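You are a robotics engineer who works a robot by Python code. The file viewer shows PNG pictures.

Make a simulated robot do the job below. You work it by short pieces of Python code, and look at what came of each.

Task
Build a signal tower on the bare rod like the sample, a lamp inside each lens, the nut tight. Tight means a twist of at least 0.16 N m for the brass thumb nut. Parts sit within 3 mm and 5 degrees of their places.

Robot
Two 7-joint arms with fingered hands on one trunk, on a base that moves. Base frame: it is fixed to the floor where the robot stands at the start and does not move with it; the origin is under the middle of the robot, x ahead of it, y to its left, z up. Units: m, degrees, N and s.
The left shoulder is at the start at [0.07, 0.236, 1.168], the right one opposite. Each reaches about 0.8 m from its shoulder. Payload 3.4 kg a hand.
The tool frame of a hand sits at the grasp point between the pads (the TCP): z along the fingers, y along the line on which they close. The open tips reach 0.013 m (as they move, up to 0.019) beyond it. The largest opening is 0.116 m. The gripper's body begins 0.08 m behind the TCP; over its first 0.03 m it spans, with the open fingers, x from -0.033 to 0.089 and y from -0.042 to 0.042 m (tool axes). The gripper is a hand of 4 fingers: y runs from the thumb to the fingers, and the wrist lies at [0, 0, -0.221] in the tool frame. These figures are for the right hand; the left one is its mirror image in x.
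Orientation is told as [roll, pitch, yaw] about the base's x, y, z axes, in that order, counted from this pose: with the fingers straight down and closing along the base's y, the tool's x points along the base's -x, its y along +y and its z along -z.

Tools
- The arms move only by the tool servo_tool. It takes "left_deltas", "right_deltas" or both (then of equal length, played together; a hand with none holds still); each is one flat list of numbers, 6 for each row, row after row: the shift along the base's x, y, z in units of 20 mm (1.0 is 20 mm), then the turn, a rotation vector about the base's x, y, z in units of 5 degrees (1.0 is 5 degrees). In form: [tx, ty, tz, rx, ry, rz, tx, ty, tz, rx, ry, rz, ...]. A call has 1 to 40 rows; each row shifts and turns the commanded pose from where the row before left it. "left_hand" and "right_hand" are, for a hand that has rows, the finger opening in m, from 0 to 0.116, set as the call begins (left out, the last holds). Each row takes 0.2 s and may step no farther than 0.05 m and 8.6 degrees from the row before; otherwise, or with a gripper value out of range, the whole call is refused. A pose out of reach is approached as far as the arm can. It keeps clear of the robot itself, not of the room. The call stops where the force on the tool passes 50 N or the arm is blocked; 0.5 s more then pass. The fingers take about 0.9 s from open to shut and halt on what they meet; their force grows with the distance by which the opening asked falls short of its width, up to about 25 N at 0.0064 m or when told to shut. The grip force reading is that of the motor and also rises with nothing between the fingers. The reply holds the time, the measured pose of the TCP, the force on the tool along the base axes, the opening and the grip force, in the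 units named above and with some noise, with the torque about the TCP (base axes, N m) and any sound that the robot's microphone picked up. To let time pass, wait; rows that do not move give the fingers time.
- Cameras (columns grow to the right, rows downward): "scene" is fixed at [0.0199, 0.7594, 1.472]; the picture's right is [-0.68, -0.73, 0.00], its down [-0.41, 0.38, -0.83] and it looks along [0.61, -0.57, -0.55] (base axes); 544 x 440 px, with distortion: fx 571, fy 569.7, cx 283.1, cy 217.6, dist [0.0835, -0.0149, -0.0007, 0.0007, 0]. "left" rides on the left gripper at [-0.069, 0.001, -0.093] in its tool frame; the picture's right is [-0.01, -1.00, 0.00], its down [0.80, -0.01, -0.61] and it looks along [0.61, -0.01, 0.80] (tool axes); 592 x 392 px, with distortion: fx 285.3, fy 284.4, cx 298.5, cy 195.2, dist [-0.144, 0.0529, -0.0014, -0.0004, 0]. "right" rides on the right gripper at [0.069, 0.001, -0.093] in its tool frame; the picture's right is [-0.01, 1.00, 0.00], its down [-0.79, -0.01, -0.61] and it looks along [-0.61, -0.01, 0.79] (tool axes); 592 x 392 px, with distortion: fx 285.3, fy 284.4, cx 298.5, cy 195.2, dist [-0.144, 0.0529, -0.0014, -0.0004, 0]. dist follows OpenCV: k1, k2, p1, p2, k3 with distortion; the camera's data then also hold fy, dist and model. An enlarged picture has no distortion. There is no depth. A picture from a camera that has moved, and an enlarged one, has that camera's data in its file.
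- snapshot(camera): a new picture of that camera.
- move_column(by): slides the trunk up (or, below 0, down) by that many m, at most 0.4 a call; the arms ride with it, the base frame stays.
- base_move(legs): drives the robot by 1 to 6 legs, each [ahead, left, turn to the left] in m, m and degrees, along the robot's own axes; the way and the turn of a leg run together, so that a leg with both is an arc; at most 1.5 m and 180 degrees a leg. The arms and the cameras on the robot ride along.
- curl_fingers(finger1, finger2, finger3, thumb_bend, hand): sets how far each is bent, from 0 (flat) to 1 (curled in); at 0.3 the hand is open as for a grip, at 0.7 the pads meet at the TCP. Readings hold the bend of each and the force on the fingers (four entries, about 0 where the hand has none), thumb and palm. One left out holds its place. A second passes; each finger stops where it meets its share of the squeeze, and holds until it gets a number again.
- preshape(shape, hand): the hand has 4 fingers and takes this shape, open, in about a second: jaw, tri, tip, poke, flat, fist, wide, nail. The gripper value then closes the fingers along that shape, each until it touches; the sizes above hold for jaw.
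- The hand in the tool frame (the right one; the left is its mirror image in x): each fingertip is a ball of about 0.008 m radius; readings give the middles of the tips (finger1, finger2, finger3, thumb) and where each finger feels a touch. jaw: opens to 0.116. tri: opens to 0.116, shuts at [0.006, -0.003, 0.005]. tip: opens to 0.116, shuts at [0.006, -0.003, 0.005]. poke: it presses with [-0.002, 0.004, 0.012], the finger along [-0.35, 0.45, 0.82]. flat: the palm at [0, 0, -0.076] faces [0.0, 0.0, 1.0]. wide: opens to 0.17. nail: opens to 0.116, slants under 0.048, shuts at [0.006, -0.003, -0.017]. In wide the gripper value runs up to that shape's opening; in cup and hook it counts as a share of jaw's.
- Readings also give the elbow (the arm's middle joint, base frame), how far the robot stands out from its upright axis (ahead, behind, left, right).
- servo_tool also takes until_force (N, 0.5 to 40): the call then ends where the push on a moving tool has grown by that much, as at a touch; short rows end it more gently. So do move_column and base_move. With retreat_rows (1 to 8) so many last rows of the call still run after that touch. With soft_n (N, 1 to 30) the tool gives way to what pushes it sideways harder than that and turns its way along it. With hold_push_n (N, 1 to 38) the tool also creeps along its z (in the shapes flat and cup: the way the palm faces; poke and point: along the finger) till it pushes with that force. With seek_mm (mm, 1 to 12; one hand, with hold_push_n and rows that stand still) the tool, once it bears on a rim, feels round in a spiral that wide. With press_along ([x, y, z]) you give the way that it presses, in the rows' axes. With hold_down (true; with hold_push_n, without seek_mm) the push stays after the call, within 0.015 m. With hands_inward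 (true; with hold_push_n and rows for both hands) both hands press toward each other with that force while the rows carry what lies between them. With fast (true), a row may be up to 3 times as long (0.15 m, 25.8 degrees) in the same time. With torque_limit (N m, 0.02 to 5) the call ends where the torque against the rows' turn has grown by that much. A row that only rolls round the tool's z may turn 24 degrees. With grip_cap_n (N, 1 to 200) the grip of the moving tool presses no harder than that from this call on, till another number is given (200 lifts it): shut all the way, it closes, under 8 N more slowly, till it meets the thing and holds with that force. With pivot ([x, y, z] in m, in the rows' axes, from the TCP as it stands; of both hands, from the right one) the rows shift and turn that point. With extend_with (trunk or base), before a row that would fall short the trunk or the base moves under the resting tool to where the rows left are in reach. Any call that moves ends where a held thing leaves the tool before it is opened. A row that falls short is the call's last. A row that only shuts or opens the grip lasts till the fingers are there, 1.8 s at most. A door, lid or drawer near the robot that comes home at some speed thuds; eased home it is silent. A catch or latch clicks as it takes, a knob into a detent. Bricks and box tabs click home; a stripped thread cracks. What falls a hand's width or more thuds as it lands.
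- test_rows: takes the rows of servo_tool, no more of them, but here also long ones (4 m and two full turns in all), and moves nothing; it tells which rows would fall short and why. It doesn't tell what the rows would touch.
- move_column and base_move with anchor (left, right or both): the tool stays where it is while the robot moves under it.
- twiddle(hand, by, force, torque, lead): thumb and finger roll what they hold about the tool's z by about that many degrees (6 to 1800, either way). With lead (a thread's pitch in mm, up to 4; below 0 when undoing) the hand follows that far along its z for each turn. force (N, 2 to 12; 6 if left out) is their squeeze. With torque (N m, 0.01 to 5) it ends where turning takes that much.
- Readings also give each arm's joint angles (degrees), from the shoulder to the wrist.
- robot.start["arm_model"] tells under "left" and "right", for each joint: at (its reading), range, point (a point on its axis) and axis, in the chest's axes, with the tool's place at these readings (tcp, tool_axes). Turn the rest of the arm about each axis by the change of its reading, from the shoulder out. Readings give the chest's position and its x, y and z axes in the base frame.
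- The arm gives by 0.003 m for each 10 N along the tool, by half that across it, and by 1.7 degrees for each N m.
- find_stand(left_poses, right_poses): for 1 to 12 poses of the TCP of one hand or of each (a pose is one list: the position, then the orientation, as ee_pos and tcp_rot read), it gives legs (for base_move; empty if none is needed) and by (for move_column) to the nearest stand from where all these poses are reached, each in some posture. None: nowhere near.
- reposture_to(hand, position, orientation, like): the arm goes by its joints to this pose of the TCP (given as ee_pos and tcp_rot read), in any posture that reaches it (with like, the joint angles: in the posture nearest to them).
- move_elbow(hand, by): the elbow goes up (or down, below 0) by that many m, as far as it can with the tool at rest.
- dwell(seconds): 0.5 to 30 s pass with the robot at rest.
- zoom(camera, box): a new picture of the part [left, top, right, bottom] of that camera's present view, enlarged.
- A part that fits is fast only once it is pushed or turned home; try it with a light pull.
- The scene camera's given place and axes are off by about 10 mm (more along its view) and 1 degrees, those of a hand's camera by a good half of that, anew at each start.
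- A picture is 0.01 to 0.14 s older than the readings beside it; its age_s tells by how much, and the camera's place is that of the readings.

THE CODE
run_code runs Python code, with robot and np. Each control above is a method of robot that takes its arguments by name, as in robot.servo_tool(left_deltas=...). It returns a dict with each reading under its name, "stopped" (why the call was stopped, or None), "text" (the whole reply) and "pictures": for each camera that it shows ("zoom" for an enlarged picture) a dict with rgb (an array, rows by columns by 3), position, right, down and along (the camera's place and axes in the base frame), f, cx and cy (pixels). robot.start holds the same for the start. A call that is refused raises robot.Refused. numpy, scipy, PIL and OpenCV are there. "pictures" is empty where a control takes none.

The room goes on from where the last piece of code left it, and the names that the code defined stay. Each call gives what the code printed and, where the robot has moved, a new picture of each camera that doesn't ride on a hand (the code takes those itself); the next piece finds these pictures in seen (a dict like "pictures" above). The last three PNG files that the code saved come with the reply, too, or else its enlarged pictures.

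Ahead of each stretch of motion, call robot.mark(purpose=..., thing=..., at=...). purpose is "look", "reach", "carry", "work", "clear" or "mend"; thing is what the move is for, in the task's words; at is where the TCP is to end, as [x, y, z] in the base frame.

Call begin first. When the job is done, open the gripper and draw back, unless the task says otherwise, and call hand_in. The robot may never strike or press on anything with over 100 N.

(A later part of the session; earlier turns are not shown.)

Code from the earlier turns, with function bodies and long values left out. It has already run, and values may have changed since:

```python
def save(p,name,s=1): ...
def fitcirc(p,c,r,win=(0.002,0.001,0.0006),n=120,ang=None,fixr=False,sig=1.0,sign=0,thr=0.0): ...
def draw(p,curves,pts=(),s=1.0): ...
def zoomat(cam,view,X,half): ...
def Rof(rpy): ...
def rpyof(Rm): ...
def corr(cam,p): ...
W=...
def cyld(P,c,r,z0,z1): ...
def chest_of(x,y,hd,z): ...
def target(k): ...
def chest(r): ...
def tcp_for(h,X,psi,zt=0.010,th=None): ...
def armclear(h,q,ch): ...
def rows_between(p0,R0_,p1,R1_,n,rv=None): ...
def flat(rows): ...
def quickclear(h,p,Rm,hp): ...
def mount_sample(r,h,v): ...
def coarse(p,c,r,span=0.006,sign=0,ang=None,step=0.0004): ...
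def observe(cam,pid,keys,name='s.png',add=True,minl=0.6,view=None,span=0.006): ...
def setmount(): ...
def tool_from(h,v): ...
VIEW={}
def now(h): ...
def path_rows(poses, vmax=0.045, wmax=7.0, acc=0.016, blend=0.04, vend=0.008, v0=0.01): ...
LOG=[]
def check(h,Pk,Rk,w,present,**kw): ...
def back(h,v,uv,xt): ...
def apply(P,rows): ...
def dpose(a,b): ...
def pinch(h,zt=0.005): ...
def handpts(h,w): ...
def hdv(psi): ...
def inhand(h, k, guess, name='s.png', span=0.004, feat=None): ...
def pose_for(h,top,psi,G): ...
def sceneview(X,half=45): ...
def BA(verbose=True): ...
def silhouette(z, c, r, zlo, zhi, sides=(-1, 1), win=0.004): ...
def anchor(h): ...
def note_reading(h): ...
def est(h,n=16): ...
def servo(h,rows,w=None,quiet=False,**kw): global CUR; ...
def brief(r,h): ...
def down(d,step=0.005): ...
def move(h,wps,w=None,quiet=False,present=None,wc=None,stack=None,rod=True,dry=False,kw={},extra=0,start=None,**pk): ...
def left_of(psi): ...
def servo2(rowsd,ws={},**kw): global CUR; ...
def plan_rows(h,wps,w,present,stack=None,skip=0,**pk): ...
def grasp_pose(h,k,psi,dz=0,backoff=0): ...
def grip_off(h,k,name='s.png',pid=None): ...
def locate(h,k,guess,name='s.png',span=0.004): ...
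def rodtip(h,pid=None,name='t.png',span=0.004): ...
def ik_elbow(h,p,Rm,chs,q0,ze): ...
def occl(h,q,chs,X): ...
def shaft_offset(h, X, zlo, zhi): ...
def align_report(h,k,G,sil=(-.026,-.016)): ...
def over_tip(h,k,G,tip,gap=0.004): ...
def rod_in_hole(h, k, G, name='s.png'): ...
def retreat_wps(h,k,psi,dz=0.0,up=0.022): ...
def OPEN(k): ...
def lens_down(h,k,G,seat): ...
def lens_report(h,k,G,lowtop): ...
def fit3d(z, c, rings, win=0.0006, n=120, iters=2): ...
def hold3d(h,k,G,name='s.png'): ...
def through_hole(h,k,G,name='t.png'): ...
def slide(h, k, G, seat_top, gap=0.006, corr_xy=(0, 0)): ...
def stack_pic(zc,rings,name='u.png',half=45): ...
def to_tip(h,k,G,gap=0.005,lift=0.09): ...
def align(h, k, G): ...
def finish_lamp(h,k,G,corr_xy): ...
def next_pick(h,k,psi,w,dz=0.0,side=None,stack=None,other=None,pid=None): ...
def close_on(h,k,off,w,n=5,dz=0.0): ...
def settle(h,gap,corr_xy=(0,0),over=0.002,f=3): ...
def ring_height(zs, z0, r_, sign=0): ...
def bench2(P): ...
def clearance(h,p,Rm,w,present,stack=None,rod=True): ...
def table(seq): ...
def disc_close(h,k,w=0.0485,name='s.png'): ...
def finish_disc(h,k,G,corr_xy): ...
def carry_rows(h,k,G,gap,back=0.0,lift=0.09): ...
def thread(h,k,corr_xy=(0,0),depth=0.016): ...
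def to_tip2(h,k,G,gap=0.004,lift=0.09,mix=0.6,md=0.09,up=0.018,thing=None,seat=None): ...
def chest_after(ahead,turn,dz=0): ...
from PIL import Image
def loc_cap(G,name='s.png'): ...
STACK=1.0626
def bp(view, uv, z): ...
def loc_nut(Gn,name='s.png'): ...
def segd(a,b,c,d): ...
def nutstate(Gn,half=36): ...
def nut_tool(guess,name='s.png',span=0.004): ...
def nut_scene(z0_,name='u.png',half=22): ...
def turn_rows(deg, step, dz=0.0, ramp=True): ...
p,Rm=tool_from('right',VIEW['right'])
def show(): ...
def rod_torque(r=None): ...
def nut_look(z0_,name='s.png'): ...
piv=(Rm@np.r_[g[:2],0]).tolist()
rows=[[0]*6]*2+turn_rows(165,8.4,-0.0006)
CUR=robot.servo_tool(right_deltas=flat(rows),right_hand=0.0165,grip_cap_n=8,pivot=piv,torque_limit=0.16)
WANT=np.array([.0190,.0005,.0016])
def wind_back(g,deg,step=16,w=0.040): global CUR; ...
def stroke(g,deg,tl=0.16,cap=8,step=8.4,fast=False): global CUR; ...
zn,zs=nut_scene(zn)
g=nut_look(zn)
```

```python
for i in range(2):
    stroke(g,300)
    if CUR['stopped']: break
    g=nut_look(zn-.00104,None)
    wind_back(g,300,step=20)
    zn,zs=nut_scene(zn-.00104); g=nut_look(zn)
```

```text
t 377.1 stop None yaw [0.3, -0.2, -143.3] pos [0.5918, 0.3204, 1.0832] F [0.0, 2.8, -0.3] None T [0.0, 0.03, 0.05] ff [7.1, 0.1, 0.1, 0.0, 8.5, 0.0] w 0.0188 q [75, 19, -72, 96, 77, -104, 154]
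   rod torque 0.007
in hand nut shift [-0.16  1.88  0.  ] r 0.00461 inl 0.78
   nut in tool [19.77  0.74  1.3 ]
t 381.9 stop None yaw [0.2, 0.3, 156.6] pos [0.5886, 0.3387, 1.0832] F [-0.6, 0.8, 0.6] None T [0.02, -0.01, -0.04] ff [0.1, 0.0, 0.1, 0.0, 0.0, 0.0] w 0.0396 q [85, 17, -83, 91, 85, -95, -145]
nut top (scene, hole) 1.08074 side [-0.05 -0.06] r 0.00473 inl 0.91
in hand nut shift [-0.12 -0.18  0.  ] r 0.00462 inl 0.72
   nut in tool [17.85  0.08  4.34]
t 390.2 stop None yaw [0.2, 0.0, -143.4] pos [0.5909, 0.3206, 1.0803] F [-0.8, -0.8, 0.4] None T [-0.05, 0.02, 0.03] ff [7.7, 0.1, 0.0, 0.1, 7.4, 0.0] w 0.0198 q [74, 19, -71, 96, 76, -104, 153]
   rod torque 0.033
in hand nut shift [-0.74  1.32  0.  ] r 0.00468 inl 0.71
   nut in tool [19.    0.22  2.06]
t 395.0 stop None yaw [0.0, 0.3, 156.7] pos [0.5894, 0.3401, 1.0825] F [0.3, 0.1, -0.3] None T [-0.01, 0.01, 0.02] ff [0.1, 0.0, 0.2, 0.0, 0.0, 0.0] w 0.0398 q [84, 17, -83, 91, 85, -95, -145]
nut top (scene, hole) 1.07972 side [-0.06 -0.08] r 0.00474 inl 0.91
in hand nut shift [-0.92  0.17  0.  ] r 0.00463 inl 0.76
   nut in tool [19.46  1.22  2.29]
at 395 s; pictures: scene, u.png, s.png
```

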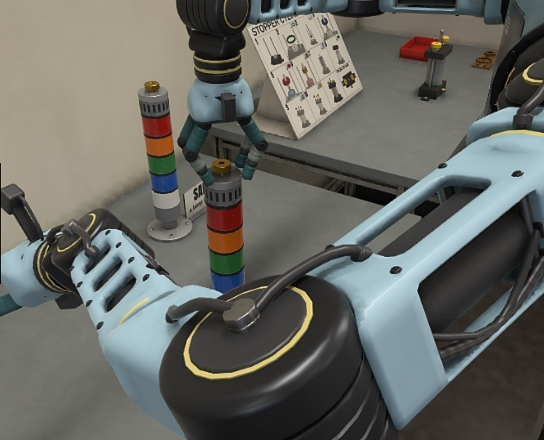

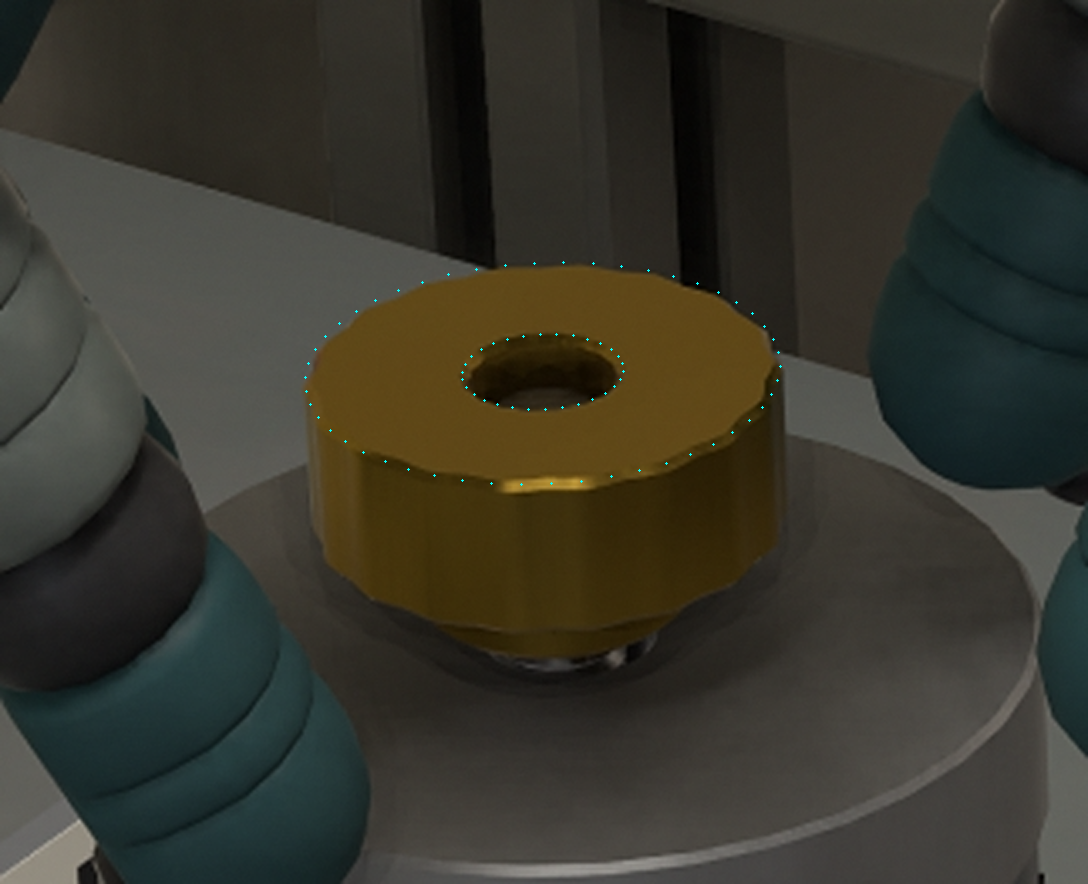

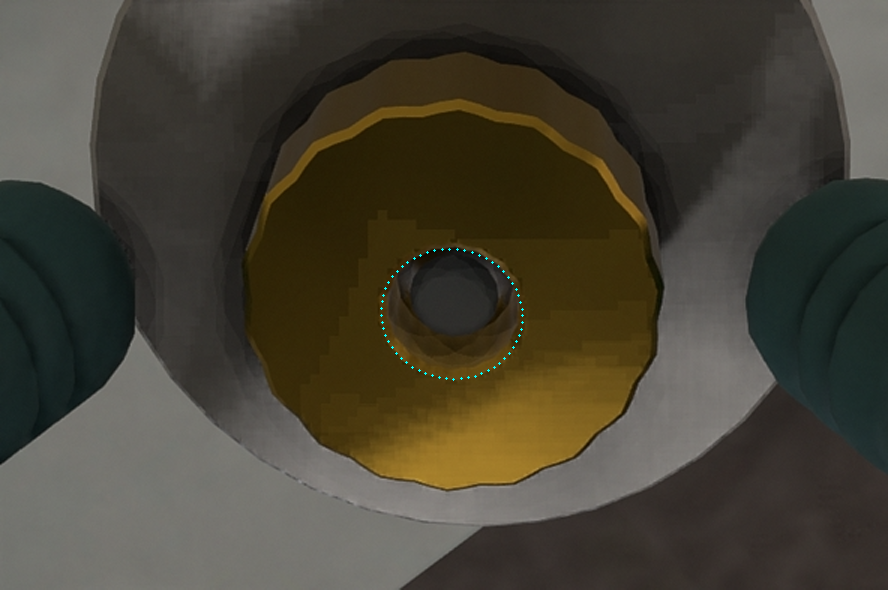

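```python
WANT=np.array([.0190,.0005,.0021])
def nut_look(z0_,name='s.png'):
    p,Rm=now('right'); dz=0.5*(p[2]-CUR['right_ee_pos'][2])
    g,f=nut_tool(Rm.T@(np.r_[W['rod'],z0_+dz]-p),name,span=.003); print('   nut in tool',np.round(g*1000,2)); return g
g=nut_look(zn,None)
for i in range(2):
    stroke(g,300)
    if CUR['stopped'] or abs(rod_torque())>.1: break
    g=nut_look(zn-.00103,None)
    wind_back(g,300,step=20)
    zp=zn; zn,zs=nut_scene(zn-.00103); g=nut_look(zn)
    if zp-zn<.0008: break
```

```text
in hand nut shift [-1.03  0.26  0.  ] r 0.00464 inl 0.75
   nut in tool [19.32  1.19  2.59]
t 404.2 stop None yaw [0.4, -0.2, -142.9] pos [0.5913, 0.3223, 1.0823] F [-1.2, 1.2, 0.4] None T [-0.01, 0.01, 0.03] ff [6.3, 0.0, 0.1, 0.0, 7.4, 0.1] w 0.0195 q [75, 19, -72, 96, 77, -103, 153]
   rod torque -0.001
in hand nut shift [-0.23  0.85  0.  ] r 0.0047 inl 0.78
   nut in tool [19.05  1.01  2.72]
t 409.0 stop None yaw [0.2, 0.3, 157.0] pos [0.5898, 0.3386, 1.081] F [0.4, -0.8, -0.6] None T [-0.04, 0.0, 0.02] ff [0.0, 0.0, 0.0, 0.1, 0.1, 0.0] w 0.0403 q [83, 17, -83, 91, 84, -95, -145]
nut top (scene, hole) 1.0787 side [-0.05 -0.07] r 0.00475 inl 0.88
in hand nut shift [-0.15 -1.04  0.  ] r 0.00426 inl 0.86
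   nut in tool [19.85  1.1   1.85]
t 417.8 stop None yaw [0.1, -0.2, -142.7] pos [0.59, 0.3199, 1.0812] F [-0.8, 1.5, 0.5] None T [0.05, 0.0, 0.09] ff [5.6, 0.0, 0.0, 0.0, 8.3, 0.0] w 0.0207 q [75, 20, -72, 96, 77, -103, 153]
   rod torque 0.054
in hand nut shift [-0.39  0.56  0.  ] r 0.00468 inl 0.78
   nut in tool [19.83 -0.61  2.83]
t 422.6 stop None yaw [0.2, 0.1, 157.4] pos [0.5899, 0.3405, 1.0806] F [-0.3, -0.6, 0.3] None T [0.01, 0.03, 0.01] ff [0.0, 0.0, 0.1, 0.0, 0.0, 0.0] w 0.0403 q [84, 17, -83, 91, 84, -94, -146]
nut top (scene, hole) 1.07789 side [0.04 0.05] r 0.00442 inl 0.7
in hand nut shift [0.24 0.32 0.  ] r 0.0043 inl 0.84
   nut in tool [18.68  0.82  2.63]
at 423 s; pictures: scene, u.png, s.png
```

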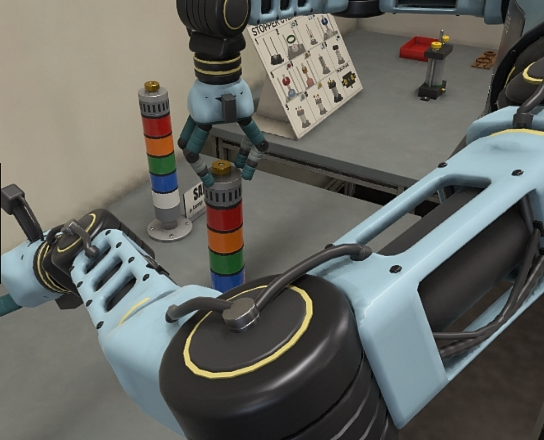

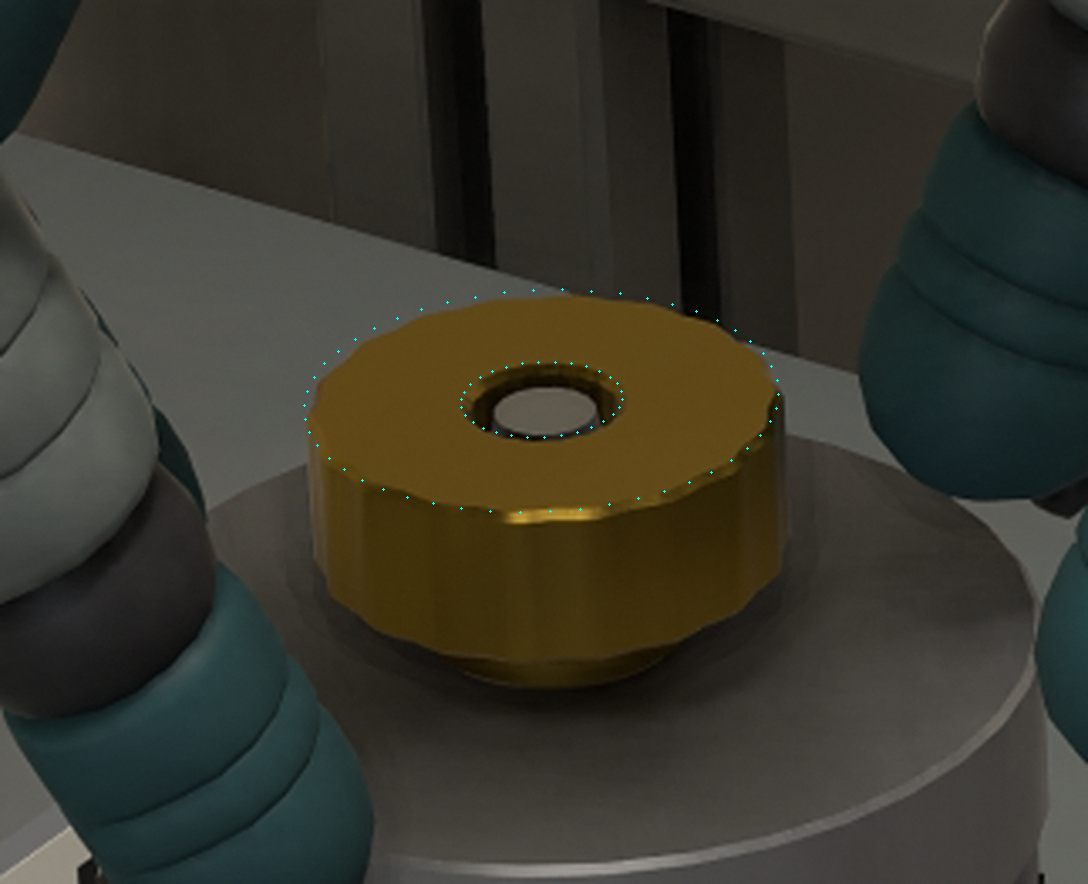

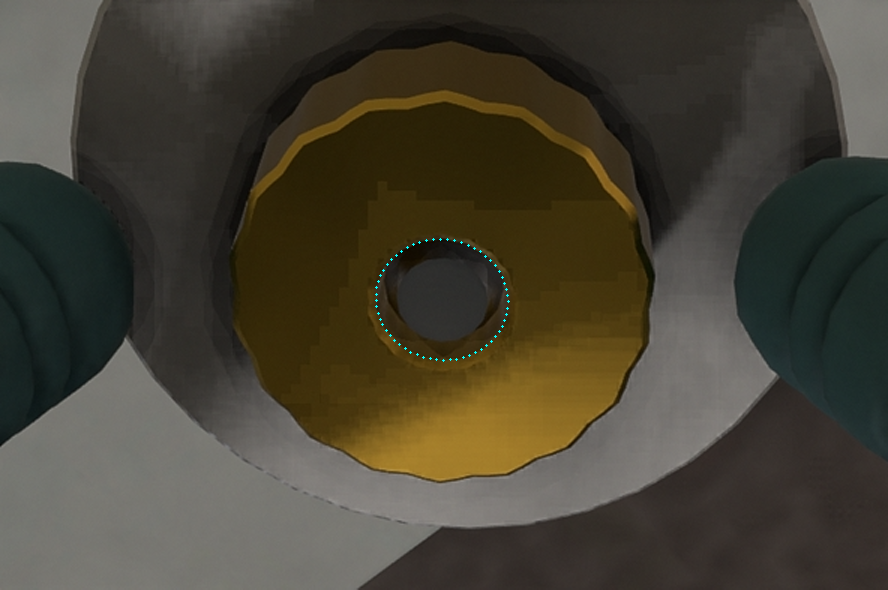

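```python
zn=1.0777; g=nut_look(zn,None)
stroke(g,180,tl=0.17,cap=12,step=5)
print(CUR['right_touch'],CUR['right_fingertips'])
zn2,zs=nut_scene(zn-.0002); g=nut_look(zn)
```

```text
in hand nut shift [0.14 0.37 0.  ] r 0.00431 inl 0.86
   nut in tool [18.57  0.82  2.82]
t 428.6 stop stopped in row 23 (right hand): the torque grew by the amount asked; the commanded pose is now the measured one yaw [0.1, 0.3, 60.0] pos [0.6162, 0.3478, 1.0797] F [0.2, 0.3, 0.7] None T [0.0, 0.0, 0.13] ff [11.7, 0.1, 0.0, 0.1, 12.2, 0.1] w 0.021 q [82, 16, -81, 84, 82, -96, -54]
   >> stopped in row 23 (right hand): the torque grew by the amount asked; the commanded pose is now the measured one
   rod torque 0.13
[[0.0181, 0.0141, 0.0042], None, None, [0.0197, -0.0133, 0.0042]] [[0.0187, 0.0178, 0.0039], [-0.019, 0.007, -0.0008], [-0.0191, -0.0057, -0.0003], [0.0179, -0.0179, 0.0039]]
nut top (scene, hole) 1.07733 side [0.16 0.21] r 0.00496 inl 0.61
in hand nut shift [-1.63 -0.55  0.  ] r 0.00444 inl 0.82
   nut in tool [19.45  1.03  1.54]
at 429 s; pictures: scene, u.png, s.png
```

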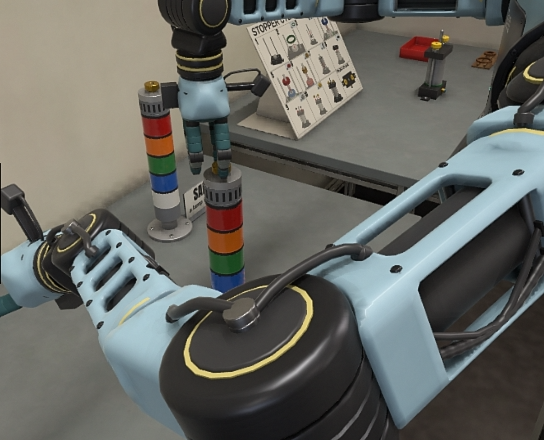

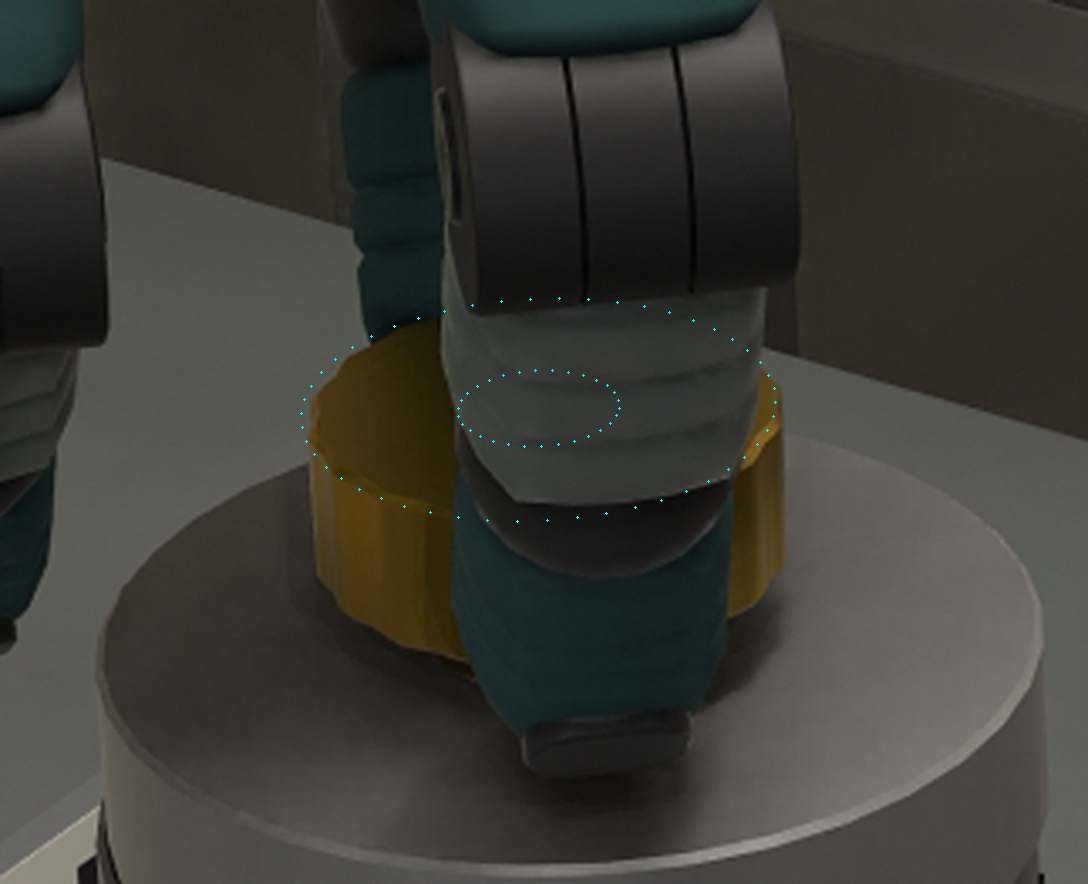

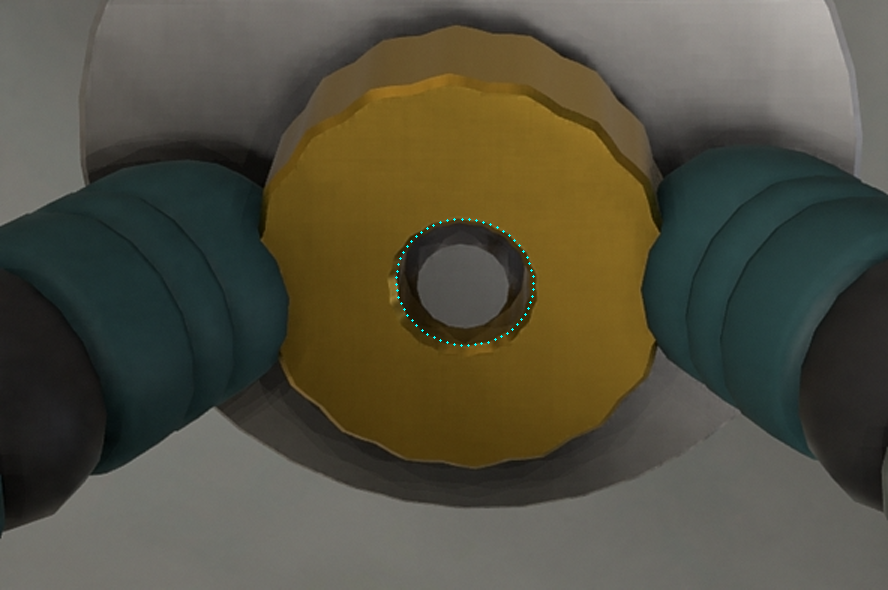

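```python
def knurl(g,N=None):
    p,Rm=now('right'); view=corr('right',VIEW['right']); c=p+Rm@g; z=corr('right',zoomat('right',view,c,70))
    az=np.degrees(np.arctan2(-Rm[1,0],-Rm[0,0])); ang=np.linspace(az-50,az+50,201)
    f=fitcirc(z,c,.0136,win=(.0012,.0007),ang=ang,fixr=True); Q=f['Q']-f['c']; a=np.arctan2(Q[:,1],Q[:,0]); a=np.radians(az)+(a-np.radians(az)+np.pi)%(2*np.pi)-np.pi; r=np.linalg.norm(Q[:,:2],axis=1)
    out={}
    for n in ([N] if N else range(14,26)):
        t=a-np.radians(az); A=np.c_[np.cos(n*a),np.sin(n*a),np.ones(len(a)),t,t*t]; s,res,_,_=np.linalg.lstsq(A,r*1000,rcond=None); out[n]=(round(float(np.hypot(s[0],s[1])),3),round(float(np.degrees(np.arctan2(s[1],s[0]))/n%(360/n)),2))
    return out,round(rpyof(Rm)[2],2)
print(knurl(g))
def nudge(deg,cap,tl,step=2.5):
    global CUR
    p,Rm=tool_from('right',VIEW['right']); piv=(Rm@np.r_[g[:2],0]).tolist()
    rows=turn_rows(deg,step,0,ramp=False)+[[0]*6]*3
    CUR=robot.servo_tool(right_deltas=flat(rows),grip_cap_n=cap,pivot=piv,torque_limit=tl); LOG.append(CUR); show(); print('   rod torque',round(rod_torque(),3)); anchor('right')
nudge(10,16,0.16)
print(knurl(g))
```

```text
({14: (0.014, 24.11), 15: (0.033, 13.57), 16: (0.096, 16.36), 17: (0.147, 18.83), 18: (0.158, 1.17), 19: (0.137, 4.21), 20: (0.086, 6.89), 21: (0.022, 9.59), 22: (0.025, 3.2), 23: (0.042, 5.66), 24: (0.031, 7.74), 25: (0.007, 8.55)}, np.float64(59.96))
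t 431.5 stop None yaw [0.0, 0.3, 50.4] pos [0.6181, 0.3456, 1.0794] F [-0.8, -0.9, 0.4] [-0.47, -0.18, 0.92] T [0.01, 0.02, 0.29] ff [17.3, 0.0, 0.0, 0.0, 16.8, 0.1] w 0.0206 q [82, 16, -80, 84, 82, -96, -45]
   rod torque 0.294
({14: (0.01, 16.67), 15: (0.047, 8.46), 16: (0.106, 10.93), 17: (0.146, 13.21), 18: (0.163, 15.24), 19: (0.134, 17.05), 20: (0.075, 0.61), 21: (0.021, 2.33), 22: (0.02, 14.34), 23: (0.031, 15.61), 24: (0.019, 2.22), 25: (0.003, 8.34)}, np.float64(50.31))
at 432 s; pictures: scene, 1129_zoom.png, 1133_zoom.png
```

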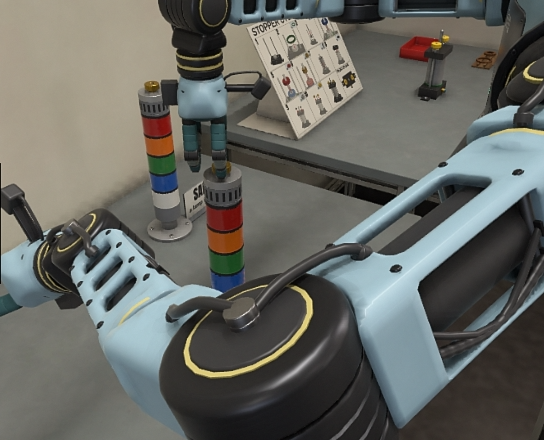

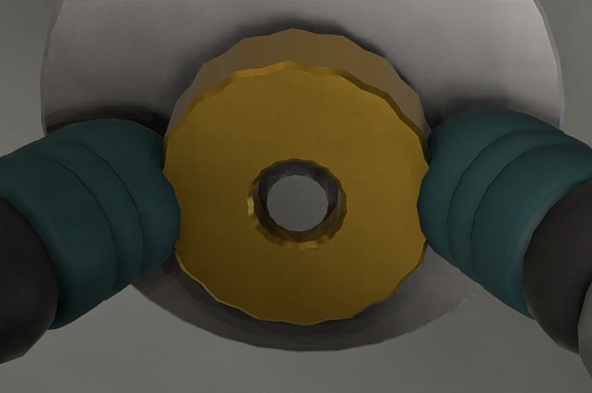

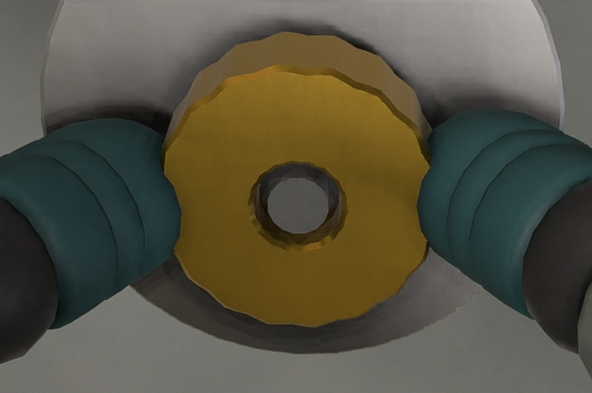

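```python
p,Rm=est('right')
wp=[(p+[0,0,.045],Rm),(np.array([0.60,0.13,1.09]),Rof([0,0,35]))]
rows,Pk,Rk=path_rows([(p,Rm)]+wp,blend=[0,.02,0],vmax=.035,acc=.01,v0=.006)
print([round(float(clearance('right',a,b,.06,set(),stack=STACK)[0]),3) for a,b in zip(Pk,Rk)])
robot.mark(purpose='clear',thing='signal tower',at=list(map(float,wp[-1][0])))
r=servo2({'right':[[0]*6]*2+list(rows)},{'right':.06},grip_cap_n=200)
zn,zs=nut_scene(1.0773,'u.png',36)
zt_=sceneview(np.r_[W['rod'],0.93],130); save(draw(zt_,[],s=2),'v.png')
zu=sceneview(np.r_[W['sample'][:2],0.92],110); save(draw(zu,[],s=2),'w.png')
```

```text
[0.007, 0.016, 0.034, 0.039, 0.026, 0.034, 0.046, 0.07, 0.096, 0.114, 0.125]
t 435.9 stop None right [0.5987, 0.1302, 1.0895] F [-0.1, 0.0, 0.4] T [-0.04, 0.0, 0.01] w 0.0598 [0.0, 0.0, 0.0, 0.0] q [76, 62, -74, 130, 87, -96, -29] cz 1.3029
   cam-cmd [-1.4 -0.4  0.3] read-cmd [-2.3  0.4 -0.5]
nut top (scene, hole) 1.07704 side [-0.05 -0.07] r 0.00411 inl 0.85
at 436 s; pictures: scene, u.png, v.png, w.png
```

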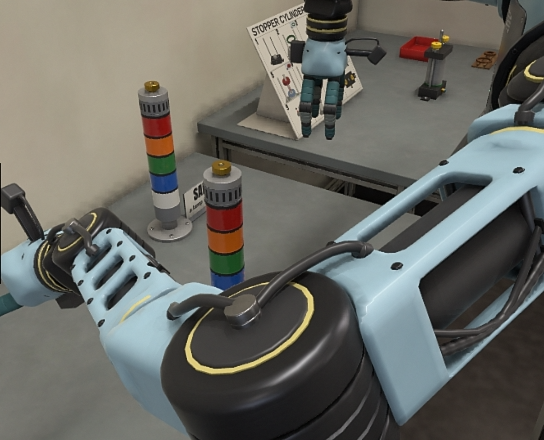

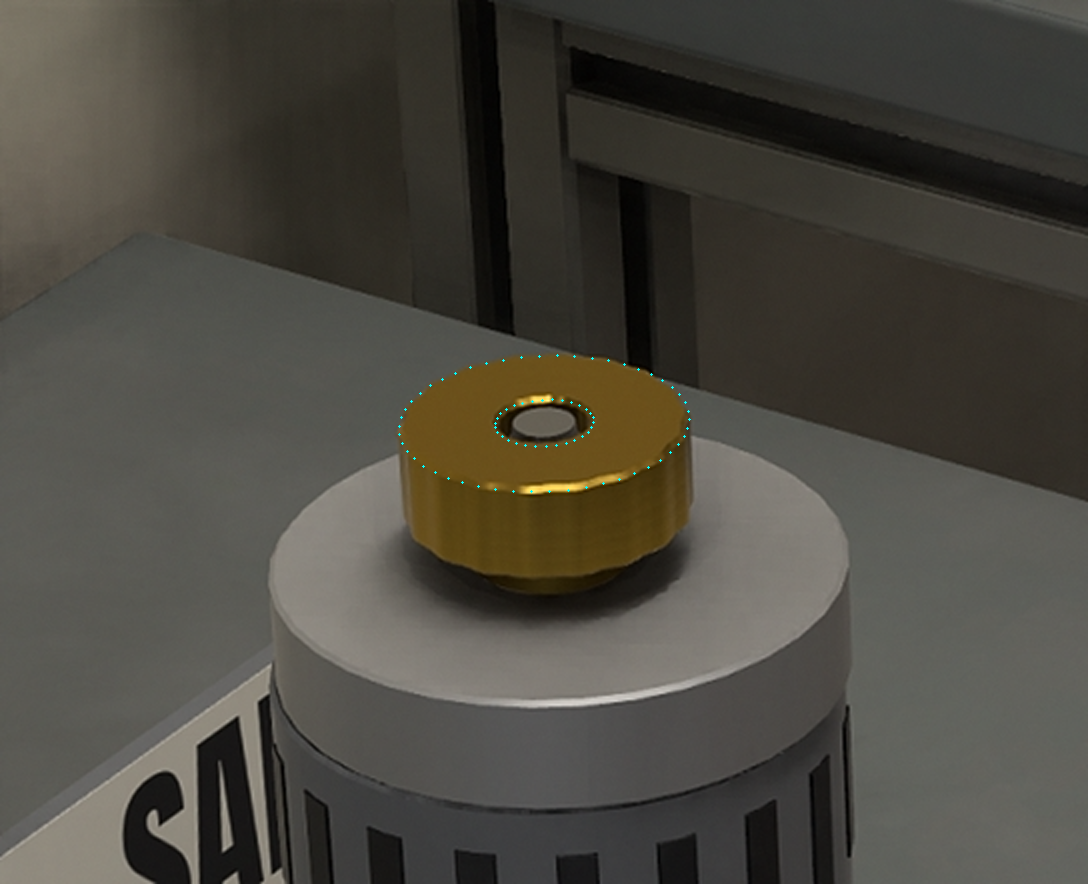

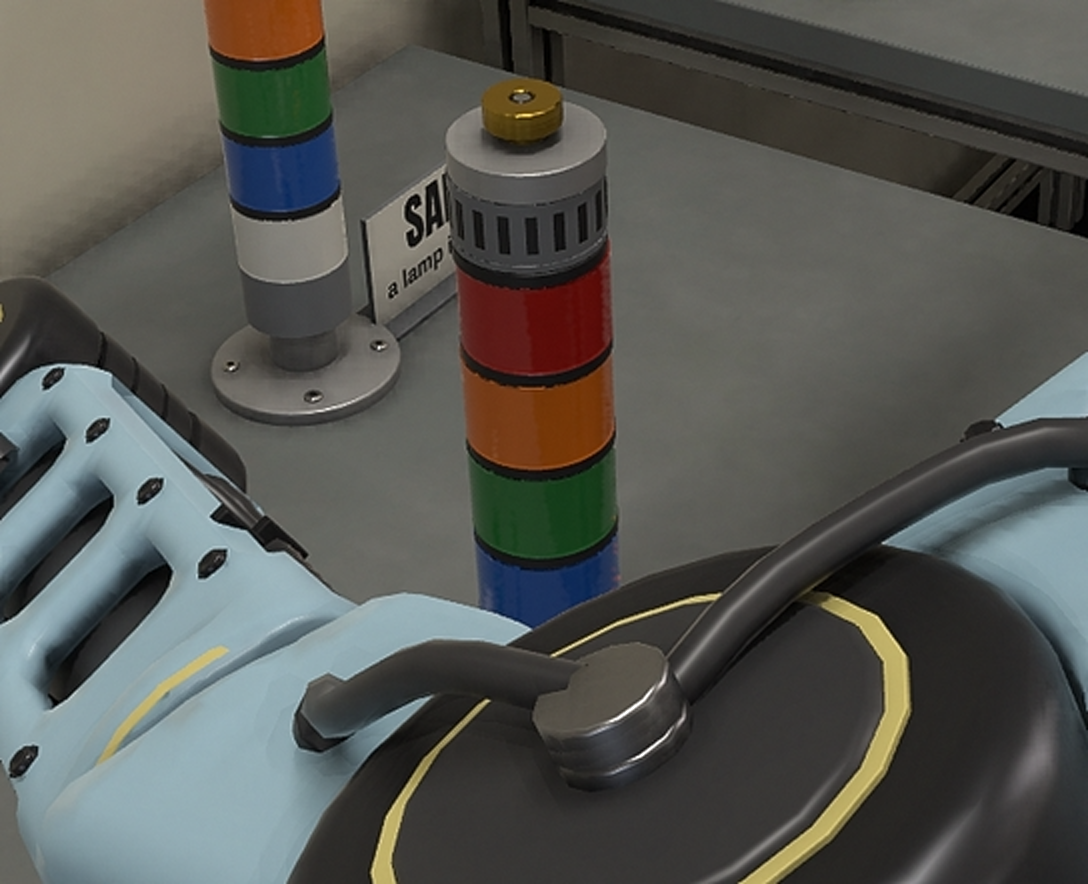

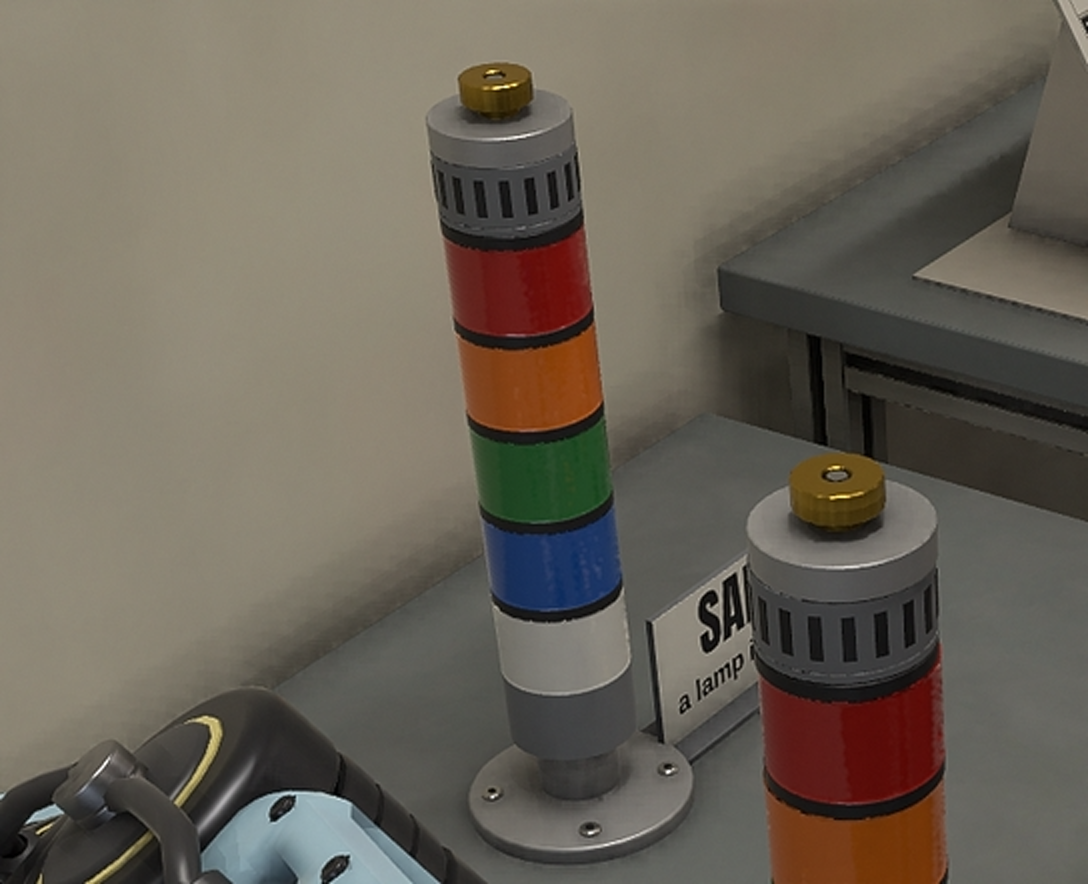

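```python
for c in ['left','right']:
    v=robot.snapshot(camera=c)['pictures'][c]
    Image.fromarray(v['rgb']).resize((1184,784),Image.LANCZOS).save(c+'.png')
v=corr('right',robot.snapshot(camera='right')['pictures']['right']); zz=corr('right',zoomat('right',v,np.r_[W['rod'],0.85],110)); save(draw(zz,[],s=2),'t.png')
print([ (r_['time_s'],l) for r_ in LOG[-25:] for l in r_['text'].split('\n') if 'sound' in l or 'heard' in l or 'crack' in l])
```

```text
[]
at 436 s; pictures: left.png, right.png, t.png
```

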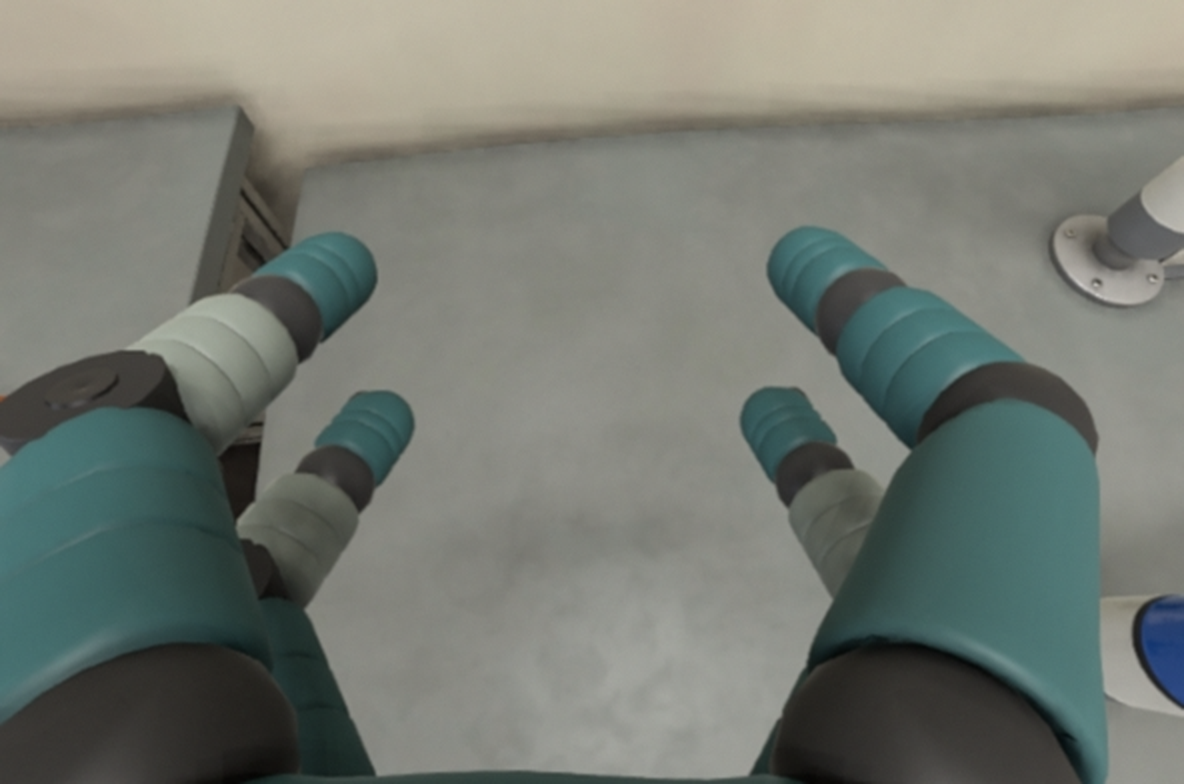

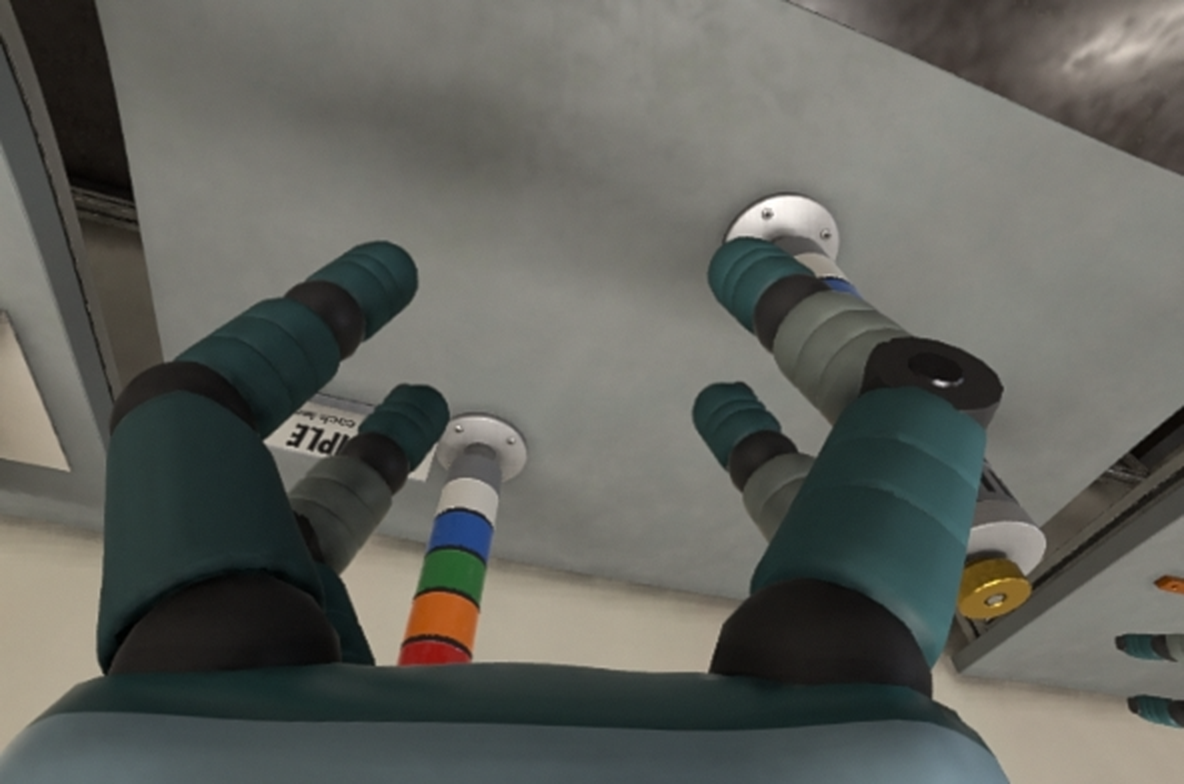

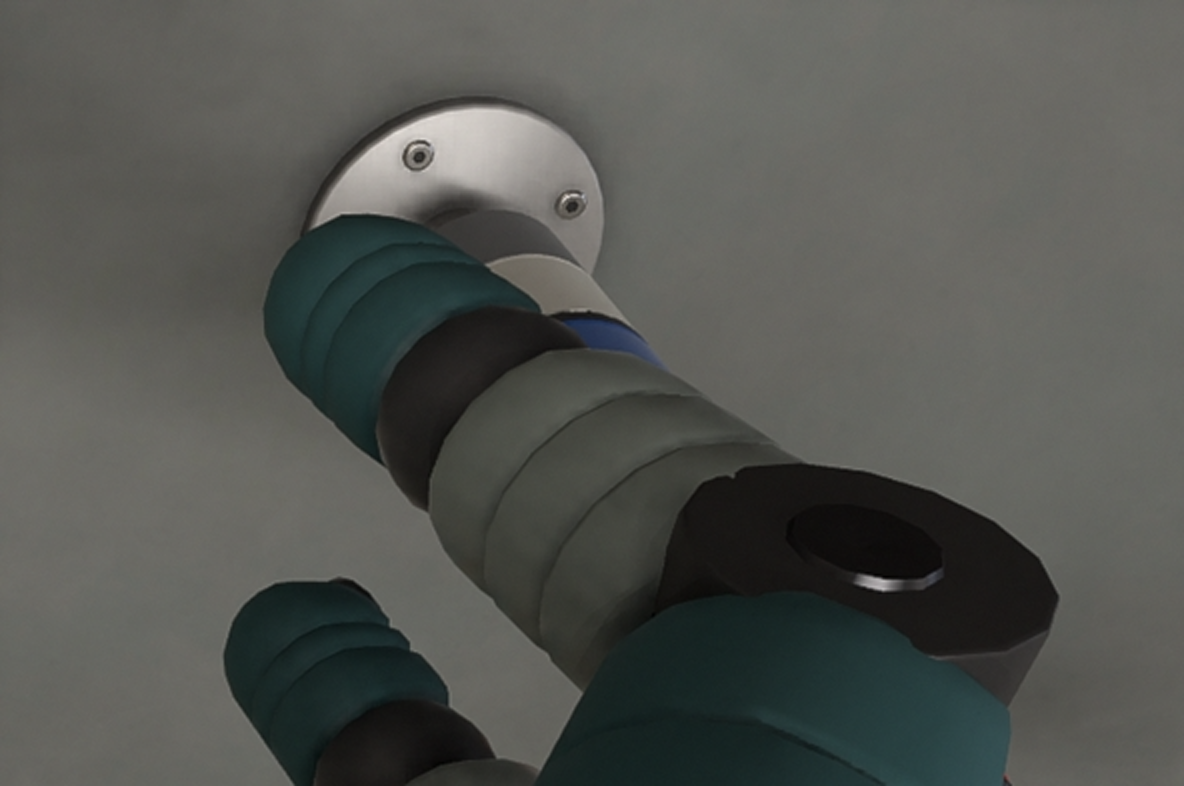

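Request:
hand_in()

```text
Handed in.
```

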